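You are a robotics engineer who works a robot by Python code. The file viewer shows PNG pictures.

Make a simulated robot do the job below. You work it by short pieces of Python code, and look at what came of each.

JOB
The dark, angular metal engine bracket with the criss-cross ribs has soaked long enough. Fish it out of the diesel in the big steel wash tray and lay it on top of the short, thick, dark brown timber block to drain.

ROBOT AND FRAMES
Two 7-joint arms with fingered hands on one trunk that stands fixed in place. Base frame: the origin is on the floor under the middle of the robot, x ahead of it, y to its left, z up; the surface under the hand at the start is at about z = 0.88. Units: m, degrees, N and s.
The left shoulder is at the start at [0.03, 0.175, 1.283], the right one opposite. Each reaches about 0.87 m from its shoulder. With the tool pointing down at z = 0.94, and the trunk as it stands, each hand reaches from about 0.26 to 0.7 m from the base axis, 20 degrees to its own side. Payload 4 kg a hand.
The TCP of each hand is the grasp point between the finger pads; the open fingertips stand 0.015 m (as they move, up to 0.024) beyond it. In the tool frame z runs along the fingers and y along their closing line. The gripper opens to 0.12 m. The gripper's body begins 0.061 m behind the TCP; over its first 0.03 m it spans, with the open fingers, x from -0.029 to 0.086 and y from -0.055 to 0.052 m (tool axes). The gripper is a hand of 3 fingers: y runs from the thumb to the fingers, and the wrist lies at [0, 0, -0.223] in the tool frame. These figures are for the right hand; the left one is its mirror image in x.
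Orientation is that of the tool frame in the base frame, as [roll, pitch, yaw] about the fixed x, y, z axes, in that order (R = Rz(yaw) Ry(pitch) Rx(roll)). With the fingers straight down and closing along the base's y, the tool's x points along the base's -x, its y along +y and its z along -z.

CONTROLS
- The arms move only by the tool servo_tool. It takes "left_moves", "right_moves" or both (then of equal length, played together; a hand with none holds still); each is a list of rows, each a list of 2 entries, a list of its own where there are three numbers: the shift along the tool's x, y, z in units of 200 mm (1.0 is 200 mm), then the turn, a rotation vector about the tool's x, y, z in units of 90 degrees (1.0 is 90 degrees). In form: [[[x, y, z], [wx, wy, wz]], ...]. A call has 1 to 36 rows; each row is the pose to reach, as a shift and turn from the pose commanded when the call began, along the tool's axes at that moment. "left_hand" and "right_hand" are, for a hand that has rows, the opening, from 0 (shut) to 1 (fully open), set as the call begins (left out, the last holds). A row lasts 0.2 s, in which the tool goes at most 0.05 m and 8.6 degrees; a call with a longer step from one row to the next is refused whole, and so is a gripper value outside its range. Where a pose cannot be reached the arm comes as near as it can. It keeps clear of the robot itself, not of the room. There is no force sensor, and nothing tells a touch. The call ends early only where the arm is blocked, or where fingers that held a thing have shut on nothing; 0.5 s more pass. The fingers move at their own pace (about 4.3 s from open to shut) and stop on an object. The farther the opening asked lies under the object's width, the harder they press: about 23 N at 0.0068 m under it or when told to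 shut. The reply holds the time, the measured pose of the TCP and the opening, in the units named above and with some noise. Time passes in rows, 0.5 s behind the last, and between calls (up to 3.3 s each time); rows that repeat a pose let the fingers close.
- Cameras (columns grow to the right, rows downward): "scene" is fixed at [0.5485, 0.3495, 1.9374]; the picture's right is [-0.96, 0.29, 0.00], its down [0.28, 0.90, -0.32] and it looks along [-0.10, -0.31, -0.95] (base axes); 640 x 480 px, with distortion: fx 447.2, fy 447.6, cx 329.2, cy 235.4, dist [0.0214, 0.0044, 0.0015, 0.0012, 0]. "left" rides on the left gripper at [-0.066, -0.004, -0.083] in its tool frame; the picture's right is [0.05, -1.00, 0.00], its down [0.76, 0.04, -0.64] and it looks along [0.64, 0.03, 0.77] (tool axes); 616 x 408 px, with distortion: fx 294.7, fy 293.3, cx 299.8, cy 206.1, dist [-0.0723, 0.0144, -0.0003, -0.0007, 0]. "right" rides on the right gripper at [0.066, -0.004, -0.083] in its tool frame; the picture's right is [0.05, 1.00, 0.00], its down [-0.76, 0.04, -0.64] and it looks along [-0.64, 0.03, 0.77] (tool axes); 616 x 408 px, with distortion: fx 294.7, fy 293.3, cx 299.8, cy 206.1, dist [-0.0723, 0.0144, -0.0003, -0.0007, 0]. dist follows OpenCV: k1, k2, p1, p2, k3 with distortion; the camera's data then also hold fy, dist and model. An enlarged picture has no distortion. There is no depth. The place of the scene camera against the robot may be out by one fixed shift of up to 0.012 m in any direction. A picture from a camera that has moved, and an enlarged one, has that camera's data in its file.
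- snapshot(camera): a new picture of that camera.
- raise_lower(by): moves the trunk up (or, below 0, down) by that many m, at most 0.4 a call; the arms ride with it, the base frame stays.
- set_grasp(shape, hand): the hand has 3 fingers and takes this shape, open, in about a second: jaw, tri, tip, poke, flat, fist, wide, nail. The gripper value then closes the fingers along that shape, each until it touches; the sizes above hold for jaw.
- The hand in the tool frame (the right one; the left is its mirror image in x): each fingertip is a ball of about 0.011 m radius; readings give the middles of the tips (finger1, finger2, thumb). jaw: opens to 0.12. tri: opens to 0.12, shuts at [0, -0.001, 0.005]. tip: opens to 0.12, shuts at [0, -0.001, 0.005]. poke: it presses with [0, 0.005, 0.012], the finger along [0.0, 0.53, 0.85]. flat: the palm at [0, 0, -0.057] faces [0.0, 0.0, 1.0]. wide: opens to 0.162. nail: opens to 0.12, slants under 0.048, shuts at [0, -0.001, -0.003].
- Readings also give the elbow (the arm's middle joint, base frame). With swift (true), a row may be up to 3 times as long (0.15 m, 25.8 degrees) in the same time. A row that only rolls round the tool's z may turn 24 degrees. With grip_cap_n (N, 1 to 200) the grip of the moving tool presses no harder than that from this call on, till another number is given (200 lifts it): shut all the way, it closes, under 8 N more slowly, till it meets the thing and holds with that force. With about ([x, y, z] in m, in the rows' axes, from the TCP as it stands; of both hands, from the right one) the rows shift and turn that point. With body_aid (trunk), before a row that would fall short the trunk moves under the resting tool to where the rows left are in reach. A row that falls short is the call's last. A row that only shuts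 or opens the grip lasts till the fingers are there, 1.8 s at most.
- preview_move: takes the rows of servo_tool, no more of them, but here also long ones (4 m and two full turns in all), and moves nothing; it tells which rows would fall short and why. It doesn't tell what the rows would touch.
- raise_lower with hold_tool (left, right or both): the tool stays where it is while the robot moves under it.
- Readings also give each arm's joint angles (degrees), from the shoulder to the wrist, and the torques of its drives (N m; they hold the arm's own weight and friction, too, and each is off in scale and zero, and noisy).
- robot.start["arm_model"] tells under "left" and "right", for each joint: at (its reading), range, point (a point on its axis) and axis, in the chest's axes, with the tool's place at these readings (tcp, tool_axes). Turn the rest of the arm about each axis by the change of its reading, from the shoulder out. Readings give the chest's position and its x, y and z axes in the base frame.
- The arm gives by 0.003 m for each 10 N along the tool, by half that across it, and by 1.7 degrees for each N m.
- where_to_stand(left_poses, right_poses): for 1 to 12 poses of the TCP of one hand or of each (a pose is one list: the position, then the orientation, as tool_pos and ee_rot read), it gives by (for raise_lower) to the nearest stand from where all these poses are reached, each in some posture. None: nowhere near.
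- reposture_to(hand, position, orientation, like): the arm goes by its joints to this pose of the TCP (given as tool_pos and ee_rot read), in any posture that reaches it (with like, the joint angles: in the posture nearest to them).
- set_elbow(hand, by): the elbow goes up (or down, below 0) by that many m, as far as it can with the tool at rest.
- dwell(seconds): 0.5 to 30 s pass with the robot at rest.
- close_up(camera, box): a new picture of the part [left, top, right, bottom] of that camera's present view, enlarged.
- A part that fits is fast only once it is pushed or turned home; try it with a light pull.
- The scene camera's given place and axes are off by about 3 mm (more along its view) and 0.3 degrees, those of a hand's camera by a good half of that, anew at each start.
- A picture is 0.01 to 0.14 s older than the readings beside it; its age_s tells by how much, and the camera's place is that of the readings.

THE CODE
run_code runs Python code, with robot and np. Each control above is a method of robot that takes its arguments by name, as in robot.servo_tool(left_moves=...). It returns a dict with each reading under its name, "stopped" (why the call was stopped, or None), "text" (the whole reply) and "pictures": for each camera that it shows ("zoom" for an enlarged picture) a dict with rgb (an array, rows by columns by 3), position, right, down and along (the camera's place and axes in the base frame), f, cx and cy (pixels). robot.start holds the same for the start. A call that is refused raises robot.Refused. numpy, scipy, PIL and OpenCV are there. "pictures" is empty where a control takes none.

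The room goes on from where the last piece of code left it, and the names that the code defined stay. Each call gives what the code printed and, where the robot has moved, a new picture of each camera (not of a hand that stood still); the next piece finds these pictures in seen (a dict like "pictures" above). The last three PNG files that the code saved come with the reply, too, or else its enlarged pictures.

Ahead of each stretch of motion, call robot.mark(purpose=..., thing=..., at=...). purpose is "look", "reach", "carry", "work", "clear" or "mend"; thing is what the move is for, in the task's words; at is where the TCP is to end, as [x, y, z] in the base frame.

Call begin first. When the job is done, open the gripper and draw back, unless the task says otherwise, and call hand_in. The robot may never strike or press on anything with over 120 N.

Request:
begin()

```text
The code runs in /workdir/runs/start0.
time_s: 0.0
left_tool_pos: [0.5347, 0.2935, 1.1684]
left_ee_rot: [-179.9, 0.0, -179.9]
left_finger_gap: 0.1201
left_shape: jaw
left_fingertips: [[-0.0154, 0.0716, 0.005], [0.0149, 0.0711, 0.0054], [-0.0007, -0.0724, 0.0036]]
left_joint angles: [2.8, 35.2, -8.1, 82.5, -17.4, 60.4, 89.0]
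left_joint torques: [-5.88, -15.35, 1.84, -4.58, 0.01, -0.03, -0.12]
left_elbow: [0.2498, 0.2771, 1.5131]
right_tool_pos: [0.4913, -0.1578, 1.1955]
right_ee_rot: [-179.9, 0.1, 180.0]
right_finger_gap: 0.1199
right_shape: jaw
right_fingertips: [[0.0151, 0.0702, 0.0048], [-0.0147, 0.0695, 0.0051], [0.0004, -0.0719, 0.003]]
right_joint angles: [-14.9, 29.7, -9.8, 96.4, -17.9, 57.9, -73.7]
right_joint torques: [-4.42, -12.0, 2.27, -3.67, 0.12, 0.09, -0.06]
right_elbow: [0.2224, -0.2262, 1.551]
trunk travel left (down, up): [-0.344, 0.196]
chest position: [-0.0007, -0.0001, 1.2832]
chest axes: [[1.0, 0.0, -0.0004], [0.0, 1.0, 0.0], [0.0004, 0.0, 1.0]]
at 0 s; pictures: scene, right, left
```

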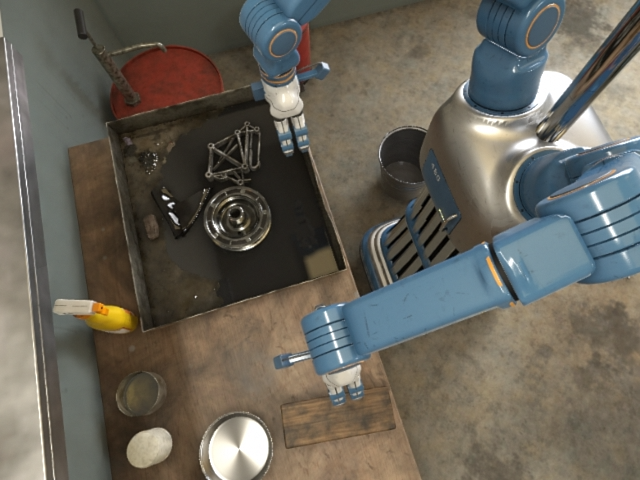

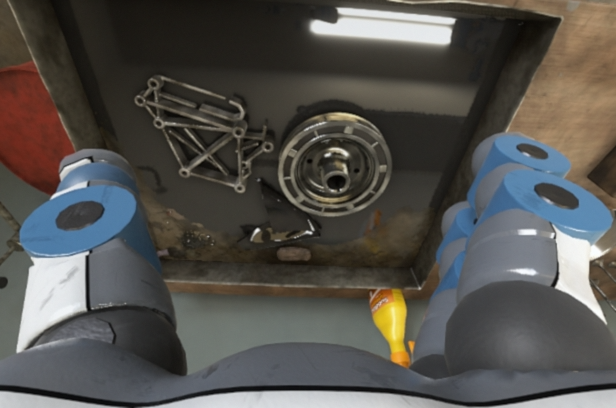

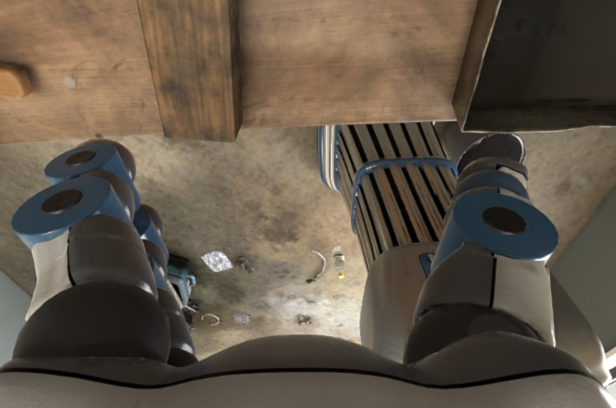

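```python
from PIL import Image
import cv2
print(robot.start.keys())
print(robot.start['arm_model'])
for k,p in robot.start['pictures'].items(): print(k,{a:b for a,b in p.items() if a!='rgb'})
z1=robot.close_up(camera='scene',box=[130,110,290,260])
z2=robot.close_up(camera='right',box=[120,60,400,280])
z3=robot.close_up(camera='scene',box=[260,360,420,480])
print(z1['text'])
```

```text
dict_keys(['stopped', 'text', 'time_s', 'left_tool_pos', 'left_ee_rot', 'left_finger_gap', 'left_shape', 'left_fingertips', 'left_joint angles', 'left_joint torques', 'left_elbow', 'right_tool_pos', 'right_ee_rot', 'right_finger_gap', 'right_shape', 'right_fingertips', 'right_joint angles', 'right_joint torques', 'right_elbow', 'trunk travel left (down, up)', 'chest position', 'chest axes', 'pictures', 'arm_model'])
{'left': {'at': [2.84, 35.16, -8.14, 82.49, -17.43, 60.43, 88.99], 'range': [[-129.0, 129.0], [-84.0, 118.0], [-147.0, 147.0], [2.0, 147.0], [-164.0, 164.0], [-115.0, 115.0], [-172.0, 172.0]], 'point': [[0.0295, 0.1201, -0.1501], [0.0294, 0.175, 0.0002], [0.0868, 0.2056, 0.0759], [0.2496, 0.2763, 0.2311], [0.3518, 0.2889, 0.2125], [0.5336, 0.2921, 0.1095], [0.5336, 0.2921, 0.0395]], 'axis': [[-0.0004, 0.3429, 0.9394], [-0.0493, 0.9382, -0.3425], [-0.5748, -0.3071, -0.7585], [-0.1646, 0.9514, -0.2605], [-0.8698, -0.0154, 0.4931], [-0.0177, 0.9998, 0.0001], [-0.0004, -0.0001, 1.0]], 'slides': [False, False, False, False, False, False, False], 'tcp': [0.5337, 0.2921, -0.1131], 'tool_axes': [[-1.0, 0.0, -0.0004], [0.0, 1.0, 0.0001], [0.0004, 0.0001, -1.0]]}, 'right': {'at': [-14.94, 29.69, -9.84, 96.37, -17.89, 57.86, -73.68], 'range': [[-129.0, 129.0], [-84.0, 118.0], [-147.0, 147.0], [2.0, 147.0], [-164.0, 164.0], [-115.0, 115.0], [-172.0, 172.0]], 'point': [[0.0295, -0.1202, -0.1501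], [0.0294, -0.175, 0.0002], [0.0772, -0.1928, 0.0861], [0.2199, -0.2264, 0.2706], [0.3204, -0.2085, 0.2474], [0.4903, -0.1588, 0.1363], [0.4903, -0.1588, 0.0663]], 'axis': [[0.0004, 0.3429, -0.9394], [-0.258, 0.9076, 0.3312], [0.4782, -0.178, 0.8601], [-0.1106, 0.9592, 0.26], [0.8129, 0.2379, -0.5316], [-0.2809, 0.9597, -0.0002], [0.0004, 0.0, -1.0]], 'slides': [False, False, False, False, False, False, False], 'tcp': [0.4904, -0.1588, -0.0863], 'tool_axes': [[-1.0, 0.0, -0.0004], [0.0, 1.0, 0.0], [0.0004, 0.0, -1.0]]}}
scene {'position': array([0.5485, 0.3495, 1.9374]), 'right': array([-0.9555,  0.295 ,  0.    ]), 'down': array([ 0.279 ,  0.9037, -0.3249]), 'along': array([-0.0958, -0.3104, -0.9458]), 'f': 447.2, 'cx': 329.2, 'cy': 235.4, 'fy': 447.6, 'dist': array([0.0214, 0.0044, 0.0015, 0.0012, 0.    ]), 'model': 'radial', 'age_s': 0.094}
right {'position': array([ 0.4258, -0.1614,  1.2773]), 'right': array([-5.540e-02,  9.984e-01,  3.000e-04]), 'down': array([0.7651, 0.0421, 0.6426]), 'along': array([ 0.6415,  0.0358, -0.7662]), 'f': 294.7, 'cx': 299.8, 'cy': 206.1, 'fy': 293.3, 'dist': array([-0.0723,  0.0144, -0.0003, -0.0007,  0.    ]), 'model': 'radial', 'age_s': 0.111}
left {'position': array([0.6011, 0.2891, 1.2496]), 'right': array([-0.0538, -0.9985,  0.001 ]), 'down': array([-0.7645,  0.0419,  0.6433]), 'along': array([-0.6424,  0.0338, -0.7656]), 'f': 294.7, 'cx': 299.8, 'cy': 206.1, 'fy': 293.3, 'dist': array([-0.0723,  0.0144, -0.0003, -0.0007,  0.    ]), 'model': 'radial', 'age_s': 0.109}
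3.20 times; it has an f, cx and cy of its own
at 0 s; pictures: 002_zoom.png, 003_zoom.png, 004_zoom.png
```

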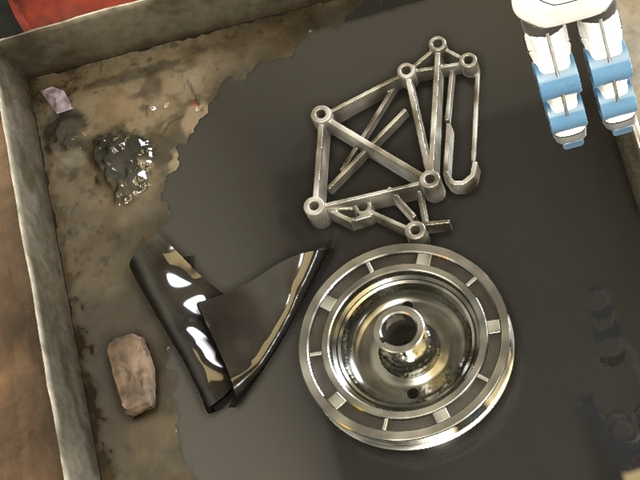

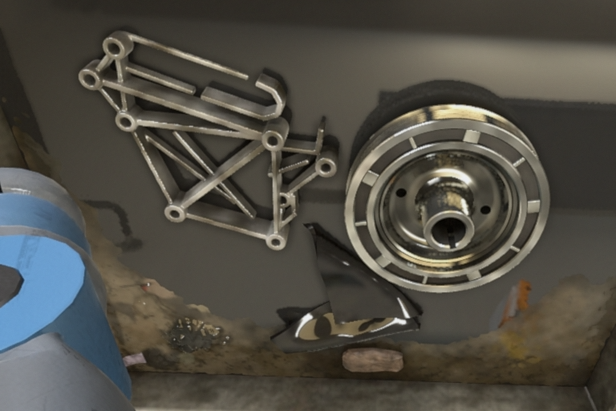

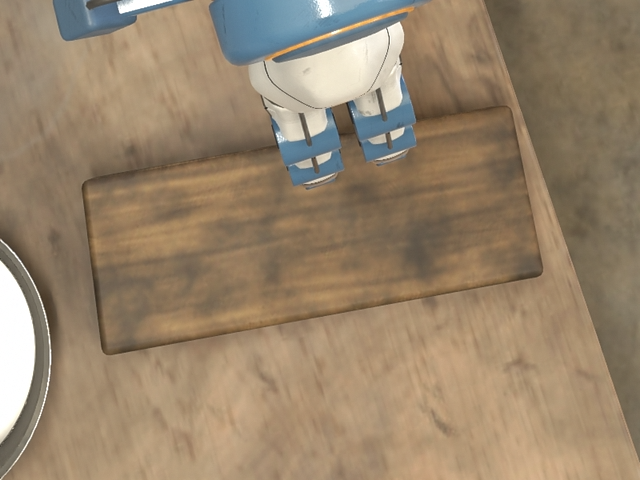

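```python
zs=robot.close_up(camera='scene',box=[185,112,285,197])['pictures']['zoom']
zr=robot.close_up(camera='right',box=[125,68,295,200])['pictures']['zoom']
zl=robot.close_up(camera='left',box=[0,0,260,170])['pictures']['zoom']
for p in (zs,zr,zl): print(p['rgb'].shape,{a:b for a,b in p.items() if a!='rgb'})
```

```text
(480, 640, 3) {'position': array([0.5485, 0.3495, 1.9374]), 'right': array([-0.9555,  0.295 ,  0.    ]), 'down': array([ 0.279 ,  0.9037, -0.3249]), 'along': array([-0.0958, -0.3104, -0.9458]), 'f': 2530.5, 'cx': 852.6, 'cy': 697.3, 'age_s': 0.094}
(411, 616, 3) {'position': array([ 0.4258, -0.1614,  1.2773]), 'right': array([-5.540e-02,  9.984e-01,  3.000e-04]), 'down': array([0.7651, 0.0421, 0.6426]), 'along': array([ 0.6415,  0.0358, -0.7662]), 'f': 876.7, 'cx': 585.0, 'cy': 428.8, 'age_s': 0.111}
(411, 616, 3) {'position': array([0.6011, 0.2891, 1.2496]), 'right': array([-0.0538, -0.9985,  0.001 ]), 'down': array([-0.7645,  0.0419,  0.6433]), 'along': array([-0.6424,  0.0338, -0.7656]), 'f': 634.4, 'cx': 701.7, 'cy': 486.8, 'age_s': 0.109}
at 0 s; pictures: 005_zoom.png, 006_zoom.png, 007_zoom.png
```

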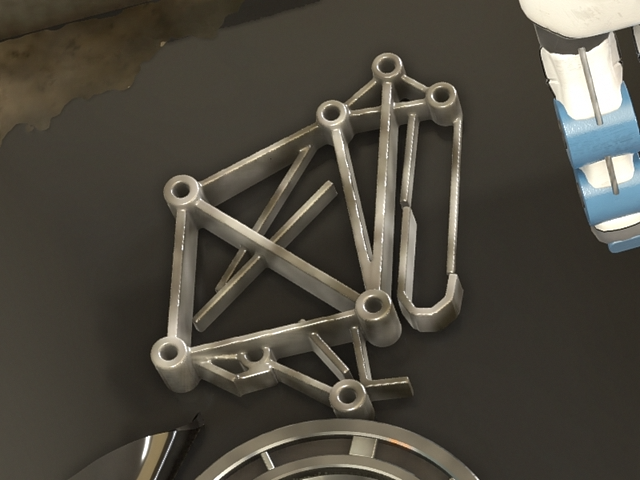

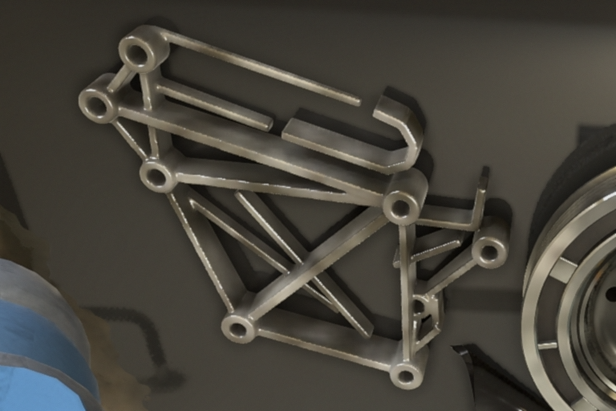

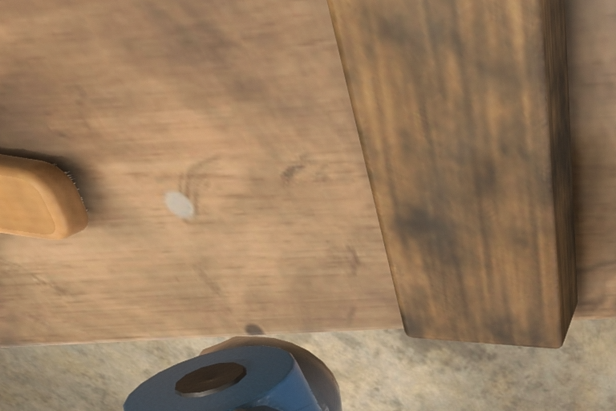

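```python
from scipy.spatial.transform import Rotation as Rot
np.set_printoptions(precision=4,suppress=True)
def ray(p,u,v):
    f=p['f'];fy=p.get('fy',f)
    if 'dist' in p:
        K=np.array([[f,0,p['cx']],[0,fy,p['cy']],[0,0,1]])
        x,y=cv2.undistortPoints(np.array([[[u,v]]],float),K,np.array(p['dist']))[0,0]
    else: x,y=(u-p['cx'])/f,(v-p['cy'])/fy
    d=x*np.array(p['right'])+y*np.array(p['down'])+np.array(p['along'])
    return np.array(p['position']),d/np.linalg.norm(d)
def tri(*obs):
    A=np.zeros((3,3));b=np.zeros(3);rs=[ray(*o) for o in obs]
    for o,d in rs:
        M=np.eye(3)-np.outer(d,d);A+=M;b+=M@o
    X=np.linalg.solve(A,b)
    return X,[round(float(np.linalg.norm(np.cross(X-o,d))),4) for o,d in rs]
def onz(p,u,v,z):
    o,d=ray(p,u,v);return o+d*(z-o[2])/d[2]
def proj(p,X):
    d=np.array(X)-p['position'];x,y,z=d@p['right'],d@p['down'],d@p['along']
    x/=z;y/=z
    if 'dist' in p:
        k1,k2,p1,p2,k3=p['dist'];r=x*x+y*y;s=1+k1*r+k2*r*r
        x,y=x*s+2*p1*x*y+p2*(r+2*x*x),y*s+p1*(r+2*y*y)+2*p2*x*y
    return np.array([p['cx']+p['f']*x,p['cy']+p.get('fy',p['f'])*y])
S0=robot.start['pictures']['scene'];R0=robot.start['pictures']['right'];L0=robot.start['pictures']['left']
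pts={'A':((387,66),(96,105)),'B':((441,96),(136,55)),'C':((332,112),(156,179)),'D':((181,189),(236,329)),'E':((169,351),(405,377)),'F':((372,304),(400,209)),'G':((347,395),(488,253)),
'hook':((454,275),(375,112)),'tab':((410,379),(484,178)),'bar1':((331,184),(239,196)),'bar2':((197,326),(368,333)),'hook0':((406,208),(283,136))}
B={}
for k,(a,b) in pts.items():
    X,e=tri((zs,*a),(zr,*b));B[k]=X;print(k,X,e)
zb=z3['pictures']['zoom']
print('block',tri((zb,511,107),(zl,560,347)),tri((zb,542,273),(zl,407,336)))
print('tray',tri((S0,346,267),(R0,561,17)),tri((S0,346,267),(L0,462,130)),tri((S0,143,331),(R0,419,289)))
```

```text
A [ 0.5618 -0.3474  0.9223] [0.0036, 0.0036]
B [ 0.5424 -0.3281  0.9172] [0.0041, 0.0041]
C [ 0.5921 -0.3311  0.9224] [0.0038, 0.0038]
D [ 0.6672 -0.3125  0.922 ] [0.0039, 0.0039]
E [ 0.6904 -0.2335  0.9225] [0.0043, 0.0043]
F [ 0.5989 -0.229   0.9226] [0.0042, 0.0042]
G [ 0.6209 -0.1916  0.917 ] [0.0046, 0.0046]
hook [ 0.5606 -0.238   0.9125] [0.0043, 0.0043]
tab [ 0.5917 -0.1954  0.9051] [0.0027, 0.0027]
bar1 [ 0.6023 -0.3012  0.9123] [0.0043, 0.0043]
bar2 [ 0.6785 -0.2541  0.9022] [0.0047, 0.0047]
hook0 [ 0.5726 -0.2768  0.9148] [0.0042, 0.0042]
block (array([0.4255, 0.3812, 0.9065]), [0.0018, 0.0018]) (array([0.4403, 0.4643, 0.9155]), [0.0032, 0.0032])
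tray (array([0.4373, 0.1066, 0.9409]), [0.0041, 0.0041]) (array([0.4325, 0.0989, 0.9168]), [0.0031, 0.0031]) (array([0.9069, 0.108 , 0.9392]), [0.0059, 0.0059])
at 0 s; pictures: none, as the robot has not moved
```

```python
zr1=robot.close_up(camera='right',box=[128,70,228,137])['pictures']['zoom']
zr2=robot.close_up(camera='right',box=[190,85,290,152])['pictures']['zoom']
zr3=robot.close_up(camera='right',box=[170,125,280,198])['pictures']['zoom']
```

```text
at 0 s; pictures: 008_zoom.png, 009_zoom.png, 010_zoom.png
```

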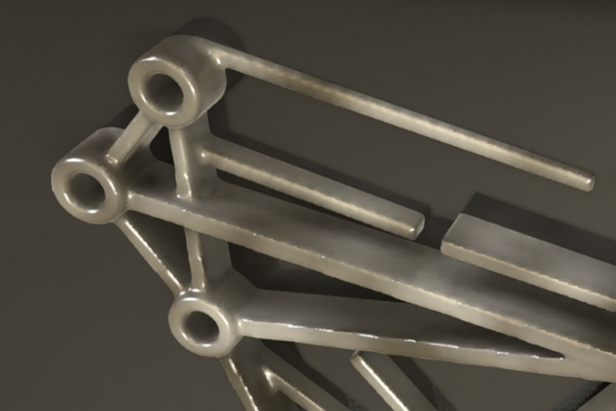

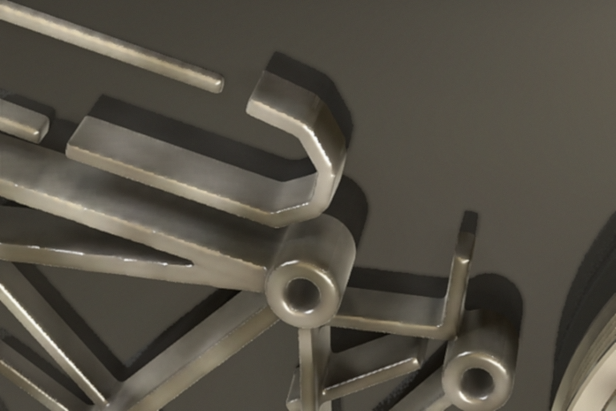

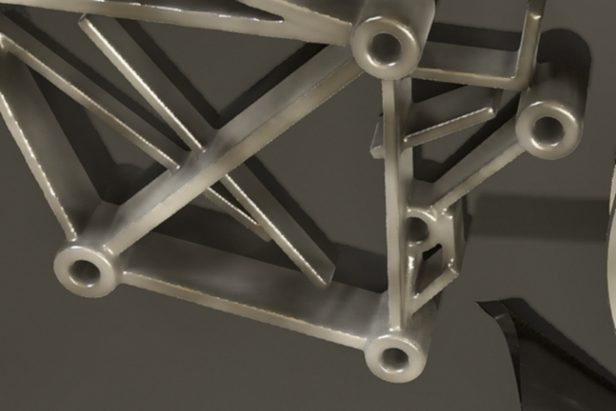

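```python
zt=robot.close_up(camera='scene',box=[90,70,370,345])['pictures']['zoom']
zl2=robot.close_up(camera='left',box=[130,30,290,150])['pictures']['zoom']
zl3=robot.close_up(camera='left',box=[420,20,616,150])['pictures']['zoom']
```

```text
at 0 s; pictures: 011_zoom.png, 012_zoom.png, 013_zoom.png
```

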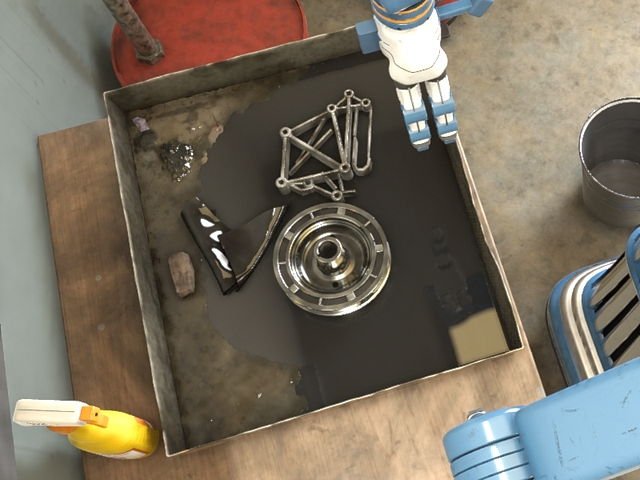

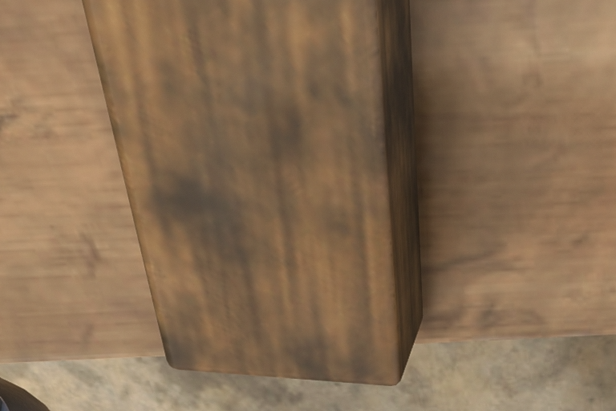

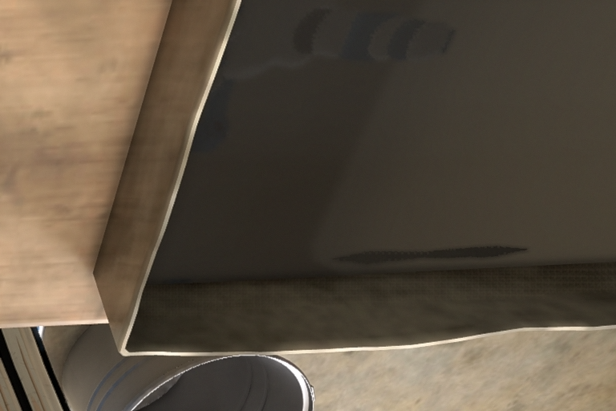

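```python
zr4=robot.close_up(camera='right',box=[500,0,610,73])['pictures']['zoom']
zs4=robot.close_up(camera='scene',box=[290,225,396,305])['pictures']['zoom']
zs5=robot.close_up(camera='scene',box=[320,365,426,445])['pictures']['zoom']
```

```text
at 0 s; pictures: 014_zoom.png, 015_zoom.png, 016_zoom.png
```

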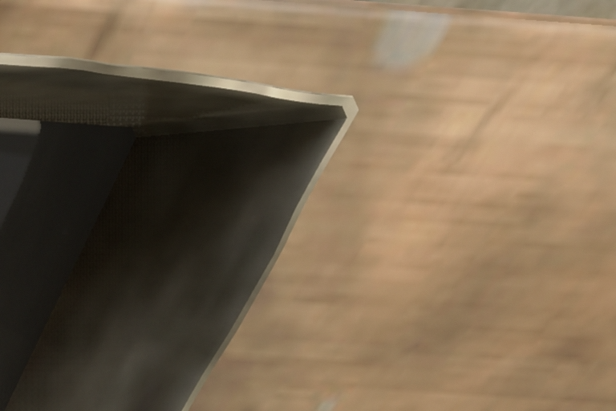

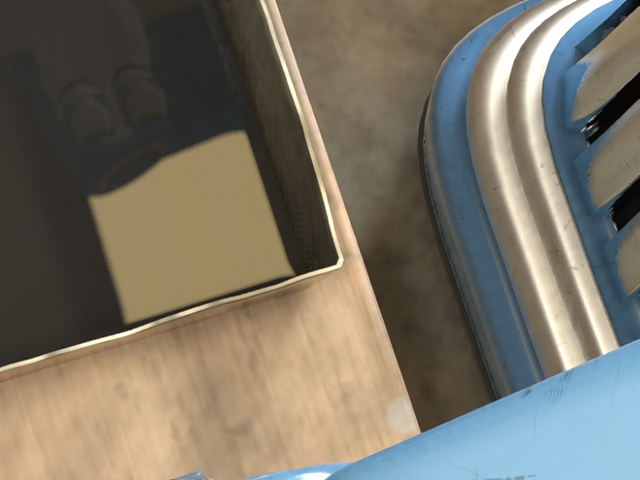

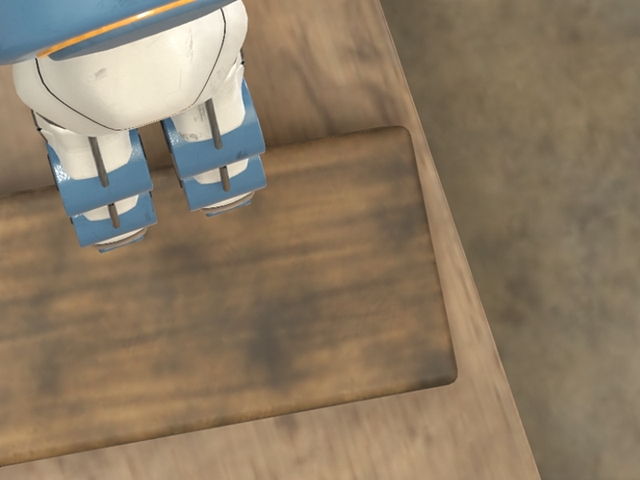

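```python
from scipy.optimize import least_squares
print(tri((zr4,351,104),(zl3,124,352)))
def shifted(p,d,w=np.zeros(3)):
    q=dict(p);q['position']=np.array(p['position'])+d
    R=Rot.from_rotvec(w).as_matrix()
    for k in('right','down','along'):q[k]=R@np.array(p[k])
    return q
groups=[[('s',zs,*a),('r',zr,*b)] for k,(a,b) in pts.items() if len(k)==1]
groups.append([('s',zs4,341,263),('r',zr4,351,104),('l',zl3,124,352)])
groups.append([('s',zs5,408,127),('l',zl2,399,385)])
groups.append([('s',zs5,457,381),('l',zl2,169,368)])
def cams(x,g):
    o={'s':(x[0:3],x[3:6]),'r':(x[6:9],x[9:12]),'l':(x[12:15],x[15:18])}
    return [(shifted(p,*o[c]),u,v) for c,p,u,v in g]
def res(x):
    r=[]
    for g in groups:
        ob=cams(x,g);X,_=tri(*ob)
        for p,u,v in ob: r+=list((proj(p,X)-[u,v])/2.0)
    r+=list(x[0:3]/0.007)+list(x[3:6]/0.005)+list(x[6:9]/0.002)+list(x[9:12]/0.003)+list(x[12:15]/0.002)+list(x[15:18]/0.003)
    return np.array(r)
sol=least_squares(res,np.zeros(18),x_scale=0.003);xc=sol.x;print(xc.reshape(6,3),sol.cost)
for g in groups: print(tri(*cams(xc,g)))
Sc=lambda p:shifted(p,xc[0:3],xc[3:6])
Lc=lambda p:shifted(p,xc[12:15],xc[15:18])
Rc=lambda p:shifted(p,xc[6:9],xc[9:12])
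for z in(0.86,0.87,0.88):
    print(z,'tray bottom',onz(Lc(zl3),95,272,z),'block bottom',onz(Lc(zl2),423,320,z))
```

```text
(array([0.4427, 0.1084, 0.9389]), [0.0012, 0.0012])
[[ 0.0056 -0.0009  0.0024]
 [-0.0019 -0.0036 -0.0001]
 [ 0.0006 -0.     -0.0009]
 [-0.0001 -0.0001 -0.0001]
 [-0.001   0.0001  0.0007]
 [-0.0002  0.001  -0.0004]] 1.3827334483951637
(array([ 0.5701, -0.3594,  0.9065]), [0.0001, 0.0001])
(array([ 0.5498, -0.3387,  0.9027]), [0.0001, 0.0001])
(array([ 0.6007, -0.3413,  0.9091]), [0.0001, 0.0001])
(array([ 0.6768, -0.3206,  0.9116]), [0.0002, 0.0002])
(array([ 0.6991, -0.2385,  0.9153]), [0.0002, 0.0002])
(array([ 0.606 , -0.2338,  0.9156]), [0.0002, 0.0002])
(array([ 0.6279, -0.1954,  0.9114]), [0.0001, 0.0001])
(array([0.4422, 0.1079, 0.9393]), [0.0001, 0.0001, 0.0001])
(array([0.4367, 0.3758, 0.931 ]), [0.0002, 0.0002])
(array([0.4486, 0.4587, 0.932 ]), [0.0, 0.0])
0.86 tray bottom [0.4451 0.0886 0.86  ] block bottom [0.4307 0.3782 0.86  ]
0.87 tray bottom [0.449  0.0938 0.87  ] block bottom [0.4351 0.376  0.87  ]
0.88 tray bottom [0.453  0.0989 0.88  ] block bottom [0.4394 0.3737 0.88  ]
at 0 s; pictures: none, as the robot has not moved
```

```python
bc=[onz(Sc(zb),u,v,0.931) for u,v in((511,107),(542,273),(104,355),(82,181))]
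print(np.array(bc),np.mean(bc,0))
tr=[onz(Sc(zt),u,v,0.939) for u,v in((523,348),(167,456),(104,93),(355,28),(460,140))]
print(np.array(tr))
print('pulley',[onz(Sc(z1['pictures']['zoom']),u,v,0.915) for u,v in((405,342),(405,245),(300,340),(510,340))])
AM=robot.start['arm_model']
def fk(side,q,chest=np.array([-0.0007,0,1.2832])):
    m=AM[side];R=np.eye(3);t=np.zeros(3);P=[]
    for i in range(7):
        a=np.array(m['axis'][i]);a/=np.linalg.norm(a);p=np.array(m['point'][i])
        P.append(R@p+t+chest)
        Ri=Rot.from_rotvec(a*np.radians(q[i]-m['at'][i])).as_matrix()
        t=R@(p-Ri@p)+t;R=R@Ri
    return R@np.array(m['tcp'])+t+chest,R@np.array(m['tool_axes']).T,P
for e in(2,10,20,30,40):
    q=list(AM['right']['at']);q[3]=e
    _,_,P=fk('right',q);print(e,np.linalg.norm(P[5]-P[1]))
def Rg(az,tilt):
    # tool y at azimuth az; fingers lean toward az+90
    y=np.array([np.cos(np.radians(az)),np.sin(np.radians(az)),0]);t=np.array([-y[1],y[0],0])
    z=np.sin(np.radians(tilt))*t+np.array([0,0,-np.cos(np.radians(tilt))])
    return np.column_stack([np.cross(y,z),y,z])
def pose(p,R): return [float(v) for v in list(p)+list(Rot.from_matrix(R).as_euler('xyz',degrees=True))]
for px,py in((0.50,0.408),(0.52,0.405),(0.555,0.40)):
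  for tilt in(20,25,30,35,40):
    r=robot.where_to_stand(right_poses=[pose([px,py,0.95],Rg(-42,tilt))])
    print(px,tilt,r['text'][:150])
print(robot.where_to_stand(right_poses=[pose([0.625,-0.27,0.90],Rg(-15,30))])['text'])
```

```text
[[0.4365 0.3762 0.931 ]
 [0.4485 0.4578 0.931 ]
 [0.6755 0.4282 0.931 ]
 [0.6645 0.3444 0.931 ]] [0.5563 0.4017 0.931 ]
[[ 0.4423  0.1088  0.939 ]
 [ 0.9143  0.1095  0.939 ]
 [ 0.9159 -0.4461  0.939 ]
 [ 0.5327 -0.4471  0.939 ]
 [ 0.4341 -0.2134  0.939 ]]
pulley [array([ 0.6568, -0.1031,  0.915 ]), array([ 0.6379, -0.1829,  0.915 ]), array([ 0.7336, -0.1286,  0.915 ]), array([ 0.5793, -0.0807,  0.915 ])]
2 0.6412359156542242
10 0.6439251023031136
20 0.6428817495861882
30 0.6369533279309151
40 0.6261851729160475
0.5 20 by: None
0.5 25 by: None
0.5 30 by: None
0.5 35 by: None
0.5 40 by: -0.1
0.52 20 by: None
0.52 25 by: None
0.52 30 by: None
0.52 35 by: None
0.52 40 by: None
0.555 20 by: None
0.555 25 by: None
0.555 30 by: None
0.555 35 by: None
0.555 40 by: None
by: -0.2
at 0 s; pictures: scene
```

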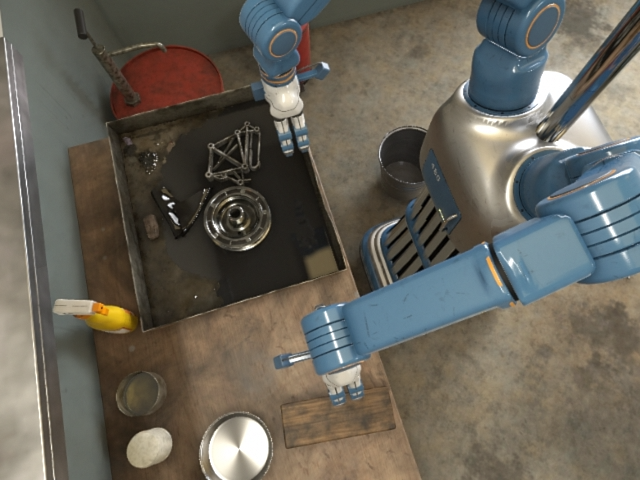

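```python
st=robot.start
def cur(r,side): return np.array(r[side+'_tool_pos']),Rot.from_euler('xyz',r[side+'_ee_rot'],degrees=True).as_matrix()
def row(p0,R0,p,R): return [[float(v) for v in R0.T@(np.array(p)-p0)/0.2],[float(v) for v in Rot.from_matrix(R0.T@R).as_rotvec()/(np.pi/2)]]
p0,R0r=cur(st,'right')
print('edge',[onz(Sc(zs5),u,v,0.877) for u,v in((380,0),(540,478))],[onz(Sc(zs4),u,v,0.877) for u,v in((420,430),(275,0))])
for tgt,R in (([0.622,-0.275,0.897],Rg(-15,0)),([0.50,0.22,0.89],Rg(-30,0)),([0.54,0.405,0.95],Rg(-42,38))):
    r=robot.preview_move(right_moves=[row(p0,R0r,np.array(tgt)+[0,0,.15],R),row(p0,R0r,tgt,R)])
    print(r['text'][:900]);print('--')
for x in(0.60,0.62,0.63,0.64,0.65,0.66):
    print(x,robot.where_to_stand(right_poses=[pose([x,-0.275,0.897],Rg(-15,0))])['text'])
for x,y in((0.48,0.2),(0.5,0.2),(0.5,0.22),(0.52,0.22)):
  for tl in(0,8):
    print(x,y,tl,robot.where_to_stand(right_poses=[pose([x,y,0.89],Rg(-40,tl))])['text'])
```

```text
edge [array([0.4254, 0.3315, 0.877 ]), array([0.4254, 0.5034, 0.877 ])] [array([0.4263, 0.1676, 0.877 ]), array([ 0.4267, -0.0242,  0.877 ])]
every row is in reach
right fingertips at the last pose, as now bent (base frame): [[0.693, -0.279, 0.892], [0.685, -0.308, 0.892], [0.552, -0.257, 0.894]]
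--
right hand would fall short: row 1, 2 (row 1: the arm would meet the other arm; short by 0.018 m and 5.0 degrees; another posture of the arm reaches the last pose; with body_aid the robot looks for a place from which the rows are in reach)
right fingertips at the last pose, as now bent (base frame): [[0.567, 0.198, 0.886], [0.552, 0.172, 0.886], [0.437, 0.256, 0.888]]
--
right hand would fall short: row 1, 2 (row 1: the arm would meet the other arm; short by 0.086 m and 21.0 degrees; the last pose is in reach with the trunk moved by -0.05 m; with body_aid the robot looks for a place from which the rows are in reach)
right fingertips at the last pose, as now bent (base frame): [[0.601, 0.369, 0.956], [0.585, 0.351, 0.938], [0.487, 0.454, 0.949]]
--
0.6 by: -0.1
0.62 by: -0.1
0.63 by: -0.1
0.64 by: None
0.65 by: None
0.66 by: None
0.48 0.2 0 by: -0.1
0.48 0.2 8 by: -0.1
0.5 0.2 0 by: -0.2
0.5 0.2 8 by: -0.1
0.5 0.22 0 by: None
0.5 0.22 8 by: -0.1
0.52 0.22 0 by: None
0.52 0.22 8 by: -0.2
at 0 s; pictures: scene
```

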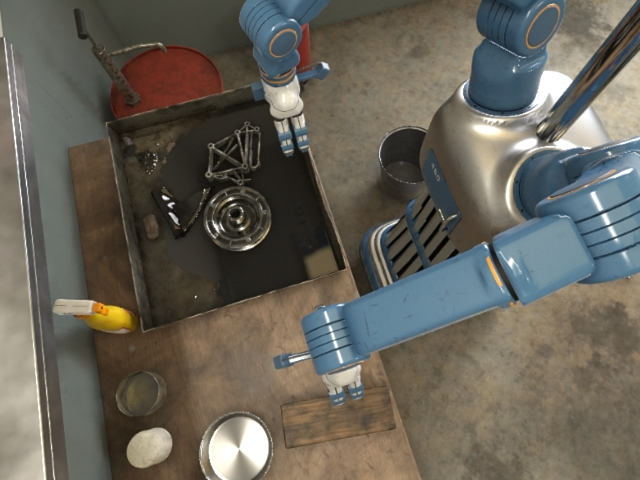

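```python
from scipy.spatial.transform import Slerp
from scipy.interpolate import PchipInterpolator
CMD={s:(np.array(AM[s]['tcp'])@np.array(st['chest axes'])+np.array(st['chest position']),np.diag([-1.,1,-1])) for s in('left','right')}
print(CMD)
def dense(side,wps):
    p0,R0=CMD[side]
    P=np.array([p0]+[w[0] for w in wps],float);Rs=Rot.from_matrix([R0]+[w[1] for w in wps])
    d=[max(np.linalg.norm(P[i+1]-P[i])/0.05,np.degrees((Rs[i].inv()*Rs[i+1]).magnitude())/8.6,1e-3) for i in range(len(wps))]
    s=np.r_[0,np.cumsum(d)];L=s[-1];s=s/L
    return PchipInterpolator(s,P),Slerp(s,Rs),L
def ease(n,a=0.25):
    t=(np.arange(n)+.5)/n;v=np.minimum(1,np.minimum(t,1-t)/a);u=np.cumsum(v);return np.clip(u/u[-1],0,1)
def mkrows(side,wps,n):
    fp,fr,L=dense(side,wps);p0,R0=CMD[side]
    T=[(fp(u),fr(u).as_matrix()) for u in ease(n)]
    A=[(p0,R0)]+T
    ms=max(np.linalg.norm(A[i+1][0]-A[i][0]) for i in range(n));mr=max(np.degrees(Rot.from_matrix(A[i][1].T@A[i+1][1]).magnitude()) for i in range(n))
    return [row(p0,R0,*t) for t in T],ms,mr
def go(left=None,right=None,step=0.045,turn=8.2,preview=False,nmin=2,**kw):
    W={k:v for k,v in(('left',left),('right',right)) if v}
    for n in range(nmin,37):
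        o={k:mkrows(k,v,n) for k,v in W.items()}
        if all(m[1]<=step and m[2]<=turn for m in o.values()):break
    a={k+'_moves':m[0] for k,m in o.items()}
    pv=robot.preview_move(**a)
    if preview or 'every row is in reach' not in pv['text']:
        print(n,'rows; PREVIEW ONLY:',pv['text']);return pv
    r=robot.servo_tool(**a,**kw)
    for k,v in W.items():CMD[k]=(np.array(v[-1][0],float),v[-1][1])
    print(n,'rows',r['stopped']);print(r['text']);return r
hov=np.array([0.625,-0.215,1.02])
robot.mark(purpose='reach',thing='engine bracket',at=[0.625,-0.275,0.897])
r=robot.set_grasp(shape='wide',hand='right');print(r['right_fingertips'],r['right_finger_gap'])
r=go(right=[(hov,Rg(-15,5))])
```

```text
{'left': (array([0.533 , 0.292 , 1.1699]), array([[-1.,  0.,  0.],
       [ 0.,  1.,  0.],
       [ 0.,  0., -1.]])), 'right': (array([ 0.4897, -0.1589,  1.1967]), array([[-1.,  0.,  0.],
       [ 0.,  1.,  0.],
       [ 0.,  0., -1.]]))}
[[0.016, 0.0896, -0.008], [-0.0143, 0.0906, -0.0084], [0.0006, -0.091, -0.0107]] 0.1604
18 rows None
time_s: 5.4
left_tool_pos: [0.5347, 0.2937, 1.1686]
left_ee_rot: [-179.9, -0.1, -179.9]
left_finger_gap: 0.1201
left_shape: jaw
left_fingertips: [[-0.0154, 0.0716, 0.005], [0.0149, 0.0711, 0.0054], [-0.0007, -0.0724, 0.0036]]
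left_joint angles: [2.9, 35.2, -8.2, 82.4, -17.4, 60.5, 88.9]
left_joint torques: [-5.76, -14.71, 2.21, -4.55, 0.0, -0.04, -0.06]
left_elbow: [0.2498, 0.2771, 1.5131]
right_tool_pos: [0.6259, -0.2134, 1.0191]
right_ee_rot: [179.9, -4.9, 75.2]
right_finger_gap: 0.1615
right_shape: wide
right_fingertips: [[0.0155, 0.0905, -0.0094], [-0.0148, 0.0915, -0.0098], [0.0005, -0.0915, -0.0118]]
right_joint angles: [-5.1, 66.5, -25.8, 57.9, 10.2, 55.5, 3.7]
right_joint torques: [-6.83, -18.46, -0.63, -3.7, 0.14, 0.01, -0.07]
right_elbow: [0.345, -0.1974, 1.3833]
right joints allow a turn about the tool's z of: [190.0, -200.0]
trunk travel left (down, up): [-0.344, 0.196]
chest position: [-0.0007, -0.0001, 1.2832]
chest axes: [[1.0, 0.0, -0.0005], [0.0, 1.0, 0.0], [0.0005, 0.0, 1.0]]
at 5 s; pictures: scene, right
```

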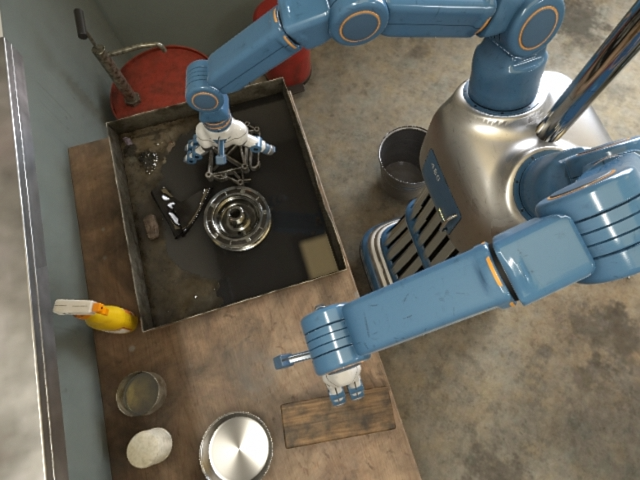

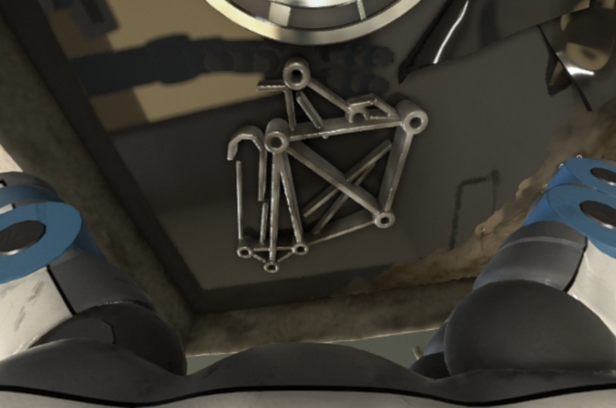

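```python
R1=seen['right']
h1=robot.close_up(camera='right',box=[170,55,500,280])['pictures']['zoom']
h2=robot.close_up(camera='right',box=[205,110,335,197])['pictures']['zoom']
h3=robot.close_up(camera='right',box=[280,90,490,230])['pictures']['zoom']
```

```text
at 5 s; pictures: 056_zoom.png, 057_zoom.png, 058_zoom.png
```

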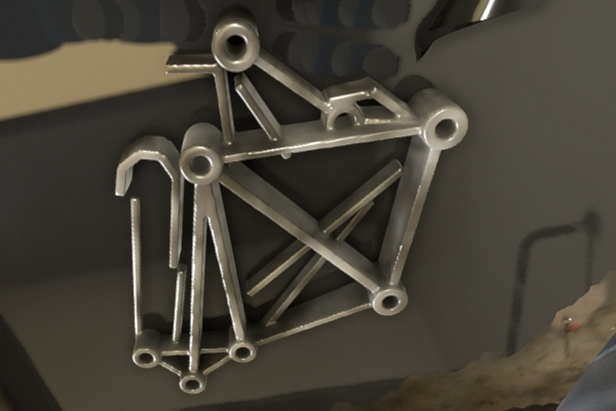

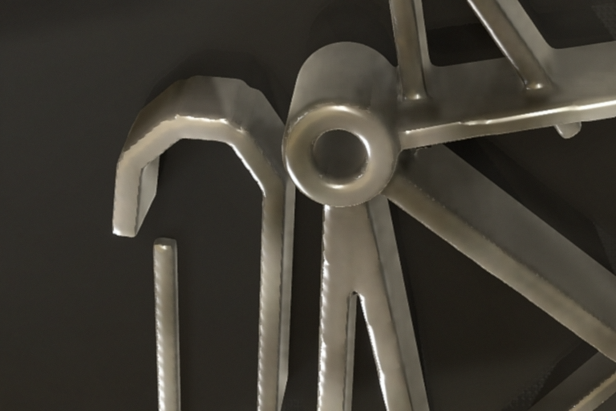

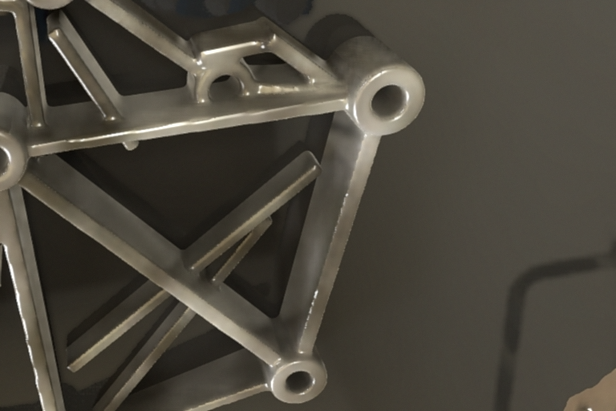

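```python
hp={'A':(192,384),'B':(145,358),'C':(242,352),'D':(389,302),'E':(446,129),'F':(201,165),'G':(235,45)}
g2={k:[('s',zs,*pts[k][0]),('r',zr,*pts[k][1]),('h',h1,*hp[k])] for k in hp}
allg=list(g2.values())+groups[7:]
def cams(x,g):
    o={'s':(x[0:3],x[3:6]),'r':(x[6:9],x[9:12]),'l':(x[12:15],x[15:18]),'h':(x[18:21],x[21:24])}
    return [(shifted(p,*o[c]),u,v) for c,p,u,v in g]
def res(x):
    r=[]
    for g in allg:
        ob=cams(x,g);X,_=tri(*ob)
        for p,u,v in ob: r+=list((proj(p,X)-[u,v])/1.5)
    r+=list(x/np.repeat([.007,.005,.002,.003,.002,.003,.002,.003],3))
    return np.array(r)
sol=least_squares(res,np.zeros(24),x_scale=0.003);xc=sol.x;print(xc.reshape(-1,3),sol.cost)
Hc=lambda p:shifted(p,xc[18:21],xc[21:24])
for k,g in g2.items():
    B[k],e=tri(*cams(xc,g));print(k,B[k],e,'raw hand-hand',tri((zr,*pts[k][1]),(h1,*hp[k])))
for g in groups[7:]:print(tri(*cams(xc,g)))
ex={'hooktip_top':((zr2,249,106),(h2,123,235)),'hooktip_bot':((zr2,264,72),(h2,146,198)),'Bbar_end':((zr2,221,86),(h2,164,245)),
'Bbar_root':((zr1,222,60),(h1,139,335)),'hook0':((zr2,68,150),(h1,173,267)),'Ibar_end':((zr1,416,230),(h1,182,270)),'tab':((zr2,462,253),(h1,167,69)),
'bar1':((zr3,83,20),(h3,71,369)),'bar2':((zr3,326,283),(h3,317,165)),'DE_E':((zr3,366,345),(h3,371,137)),'DE_D':((zr3,123,277),(h3,305,352))}
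for k,(a,b) in ex.items():
    B[k],e=tri((Rc(a[0]),*a[1:]),(Hc(b[0]),*b[1:]));print(k,B[k],e)
```

```text
[[ 0.0064 -0.0006  0.0009]
 [-0.0021 -0.0034 -0.0013]
 [ 0.0014  0.0013 -0.0008]
 [ 0.0008 -0.001   0.0013]
 [-0.0007  0.0005  0.0012]
 [-0.0001  0.0009 -0.0009]
 [-0.0012 -0.0018 -0.0004]
 [-0.0006  0.0003  0.0005]] 4.102227888770437
A [ 0.5695 -0.3545  0.9122] [0.0003, 0.0003, 0.0002] raw hand-hand (array([ 0.569 , -0.3585,  0.9077]), [0.0005, 0.0005])
B [ 0.5493 -0.3337  0.9091] [0.0005, 0.0002, 0.0003] raw hand-hand (array([ 0.5483, -0.3372,  0.9048]), [0.0009, 0.0009])
C [ 0.6005 -0.3379  0.912 ] [0.0003, 0.0002, 0.0003] raw hand-hand (array([ 0.601 , -0.3419,  0.9067]), [0.0009, 0.0009])
D [ 0.6757 -0.3171  0.9153] [0.0002, 0.0001, 0.0003] raw hand-hand (array([ 0.6785, -0.3218,  0.9085]), [0.0006, 0.0006])
E [ 0.6984 -0.236   0.9183] [0.0002, 0.0, 0.0002] raw hand-hand (array([ 0.7036, -0.2393,  0.9088]), [0.0009, 0.0009])
F [ 0.6059 -0.2314  0.9184] [0.0001, 0.0002, 0.0001] raw hand-hand (array([ 0.6065, -0.2331,  0.913 ]), [0.0012, 0.0012])
G [ 0.6276 -0.193   0.9142] [0.0001, 0.0002, 0.0002] raw hand-hand (array([ 0.6288, -0.1938,  0.9088]), [0.0018, 0.0018])
(array([0.4429, 0.1089, 0.9405]), [0.0001, 0.0001, 0.0001])
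(array([0.4377, 0.376 , 0.9327]), [0.0002, 0.0002])
(array([0.4496, 0.4586, 0.9337]), [0.0, 0.0])
hooktip_top [ 0.5674 -0.2409  0.909 ] [0.0004, 0.0004]
hooktip_bot [ 0.567  -0.2419  0.8908] [0.0014, 0.0014]
Bbar_end [ 0.5687 -0.2498  0.8951] [0.0006, 0.0006]
Bbar_root [ 0.5459 -0.3257  0.8979] [0.0012, 0.0012]
hook0 [ 0.5793 -0.2809  0.9087] [0.0004, 0.0004]
Ibar_end [ 0.5802 -0.2898  0.8985] [0.0005, 0.0005]
tab [ 0.6004 -0.1971  0.9038] [0.0006, 0.0006]
bar1 [ 0.6101 -0.308   0.9026] [0.0005, 0.0005]
bar2 [ 0.686  -0.2565  0.9011] [0.0004, 0.0004]
DE_E [ 0.6944 -0.2435  0.918 ] [0.0006, 0.0006]
DE_D [ 0.6781 -0.3071  0.9142] [0.0003, 0.0003]
at 5 s; pictures: none, as the robot has not moved
```

```python
def crop(p,u,v,w=40,s=5):
    M=np.array([[s,0,-s*(u-w)],[0,s,-s*(v-w)]],float)
    im=cv2.warpAffine(p['rgb'],M,(2*w*s,2*w*s),flags=cv2.INTER_CUBIC)
    im=np.clip(im*1.4,0,255).astype(np.uint8)
    cv2.drawMarker(im,(w*s,w*s),(255,0,0),cv2.MARKER_CROSS,14,1);return im
rows_=[np.hstack([crop(g2[k][i][1],*g2[k][i][2:],w=26,s=4) for k in 'ABCDEFG']) for i in range(3)]
Image.fromarray(np.vstack(rows_)).save('picks.png')
for p in(R1,h1,h2,h3):print(p['position'],p['along'],p['right'],p['f'],p['cx'],p['cy'])
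```

```text
[ 0.6376 -0.1557  1.1055] [-0.1131 -0.5643 -0.8177] [ 0.9795 -0.2013  0.0034] 294.7 299.8 206.1
[ 0.6376 -0.1557  1.1055] [-0.1131 -0.5643 -0.8177] [ 0.9795 -0.2013  0.0034] 511.1 241.2 276.8
[ 0.6376 -0.1557  1.1055] [-0.1131 -0.5643 -0.8177] [ 0.9795 -0.2013  0.0034] 1363.2 447.9 452.8
[ 0.6376 -0.1557  1.1055] [-0.1131 -0.5643 -0.8177] [ 0.9795 -0.2013  0.0034] 827.3 57.7 341.0
at 5 s; pictures: picks.png
```

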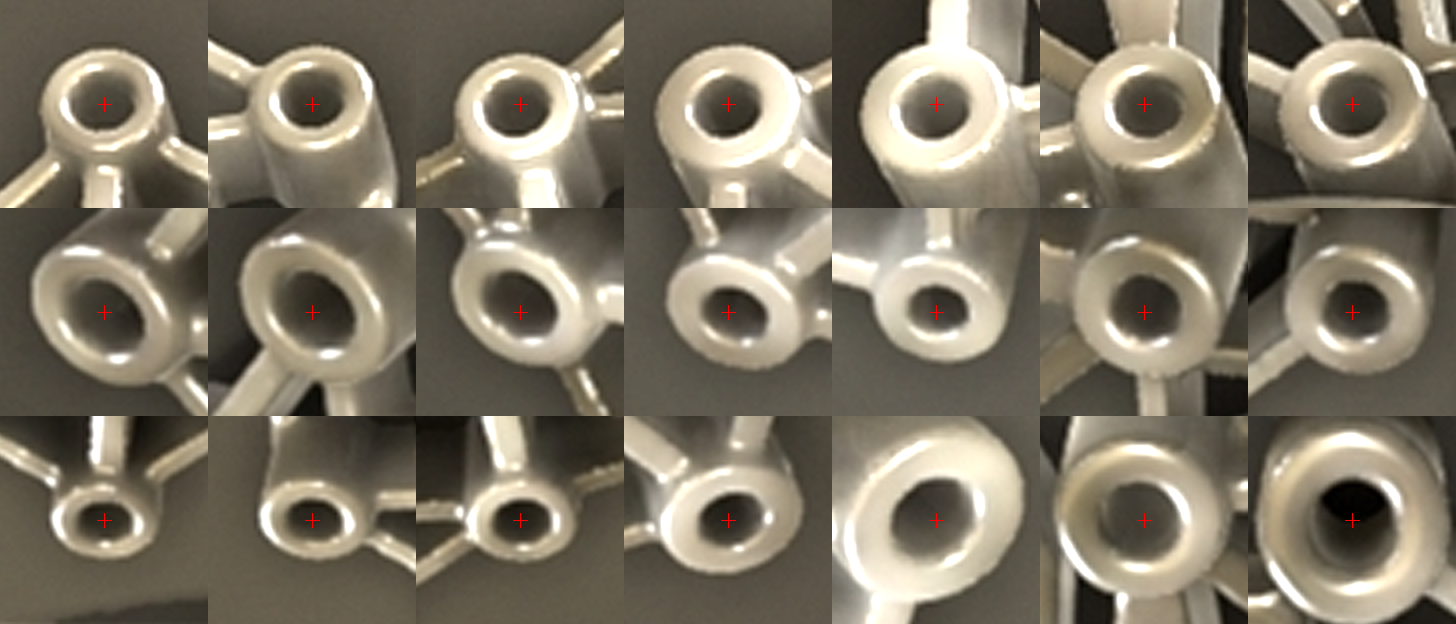

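```python
def camR(p): return np.column_stack([p['right'],p['down'],p['along']])
VIEWS={'s':'S','r':'R','l':'L','h':'R'}
def corr(x,c,p):
    i={'S':0,'R':6,'L':12}[VIEWS[c]];j=18+6*list(VIEWS).index(c);C=camR(p)
    return shifted(p,C@x[i:i+3]+x[j:j+3],C@x[i+3:i+6]+x[j+3:j+6])
def cams(x,g): return [(corr(x,c,p),u,v) for c,p,u,v in g]
def fit():
    global xc
    sig=np.r_[np.repeat([.007,.005],3),[.0017,.0017,.003],[.003]*3,[.0017,.0017,.003],[.003]*3,np.tile(np.repeat([.0006,.0012],3),len(VIEWS))]
    def res(x):
        r=[]
        for g in allg:
            ob=cams(x,g);X,_=tri(*ob)
            for p,u,v in ob: r+=list((proj(p,X)-[u,v])/max(1.0,p['f']/1500))
        return np.r_[r,x/sig]
    sol=least_squares(res,np.zeros(len(sig)),x_scale=0.003);xc=sol.x;print(xc.reshape(-1,6),sol.cost)
fit()
T=lambda *g:tri(*cams(xc,g))
for k,g in g2.items():
    B[k],e=T(*g);print(k,B[k],e)
for g in groups[7:]:print(T(*g))
for k,(a,b) in ex.items():
    B[k],e=T(('r',*a),('h',*b));print(k,B[k],e)
# boss feet
for k,(u,v) in {'F':(345,42)}.items():
    for z in(0.88,0.885,0.89,0.895):print(z,onz(corr(xc,'h',h2),u,v,z))
# floor points
print('red speck',T(('r',z2['pictures']['zoom'],147,287),('h',h1,572,326),('s',z1['pictures']['zoom'],196,102)))
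```

```text
[[-0.0073  0.0006 -0.0005  0.0005 -0.0032  0.0022]
 [ 0.0002  0.0007  0.0031 -0.0007  0.0018 -0.0006]
 [-0.0003  0.0003 -0.0007 -0.0003 -0.0002  0.0002]
 [ 0.0001 -0.      0.     -0.0001 -0.0002 -0.0001]
 [ 0.      0.0001 -0.0001  0.0001  0.      0.0001]
 [-0.      0.      0.      0.      0.     -0.    ]
 [-0.0001 -0.0001  0.     -0.0001  0.      0.0001]] 4.102416785355013
A [ 0.5708 -0.3554  0.9106] [0.0002, 0.0003, 0.0002]
B [ 0.5505 -0.3346  0.9073] [0.0004, 0.0002, 0.0002]
C [ 0.6018 -0.3387  0.9104] [0.0004, 0.0002, 0.0004]
D [ 0.677  -0.3178  0.9138] [0.0002, 0.0001, 0.0003]
E [ 0.6997 -0.2366  0.9169] [0.0002, 0.0, 0.0002]
F [ 0.6071 -0.2321  0.917 ] [0.0001, 0.0002, 0.0002]
G [ 0.6288 -0.1937  0.9128] [0.0001, 0.0002, 0.0001]
(array([0.4439, 0.1083, 0.9394]), [0.0, 0.0001, 0.0])
(array([0.4389, 0.3756, 0.9324]), [0.0001, 0.0001])
(array([0.4508, 0.4581, 0.9335]), [0.0, 0.0])
hooktip_top [ 0.5687 -0.2417  0.9074] [0.0004, 0.0004]
hooktip_bot [ 0.5682 -0.2426  0.8891] [0.0015, 0.0015]
Bbar_end [ 0.57   -0.2506  0.8935] [0.0006, 0.0006]
Bbar_root [ 0.5472 -0.3265  0.8962] [0.0012, 0.0012]
hook0 [ 0.5806 -0.2817  0.9071] [0.0004, 0.0004]
Ibar_end [ 0.5815 -0.2906  0.8969] [0.0005, 0.0005]
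tab [ 0.6016 -0.1978  0.9024] [0.0007, 0.0007]
bar1 [ 0.6114 -0.3088  0.901 ] [0.0005, 0.0005]
bar2 [ 0.6872 -0.2571  0.8997] [0.0004, 0.0004]
DE_E [ 0.6955 -0.244   0.9168] [0.0006, 0.0006]
DE_D [ 0.6794 -0.3078  0.9127] [0.0003, 0.0003]
0.88 [ 0.6068 -0.2278  0.88  ]
0.885 [ 0.6075 -0.2263  0.885 ]
0.89 [ 0.6081 -0.2247  0.89  ]
0.895 [ 0.6088 -0.2232  0.895 ]
red speck (array([ 0.7753, -0.3682,  0.8971]), [0.0012, 0.0002, 0.0014])
at 5 s; pictures: none, as the robot has not moved
```

```python
def boost(p,name,g=0.55,s=2,lo=15,hi=170):
    im=np.clip((p['rgb'].astype(float)-lo)/(hi-lo),0,1)**g*255
    Image.fromarray(cv2.resize(im.astype(np.uint8),None,fx=s,fy=s,interpolation=cv2.INTER_CUBIC)).save(name)
boost(zr,'b1.png');boost(h1,'b2.png');boost(zs,'b3.png')
```

```text
at 5 s; pictures: b1.png, b2.png, b3.png
```

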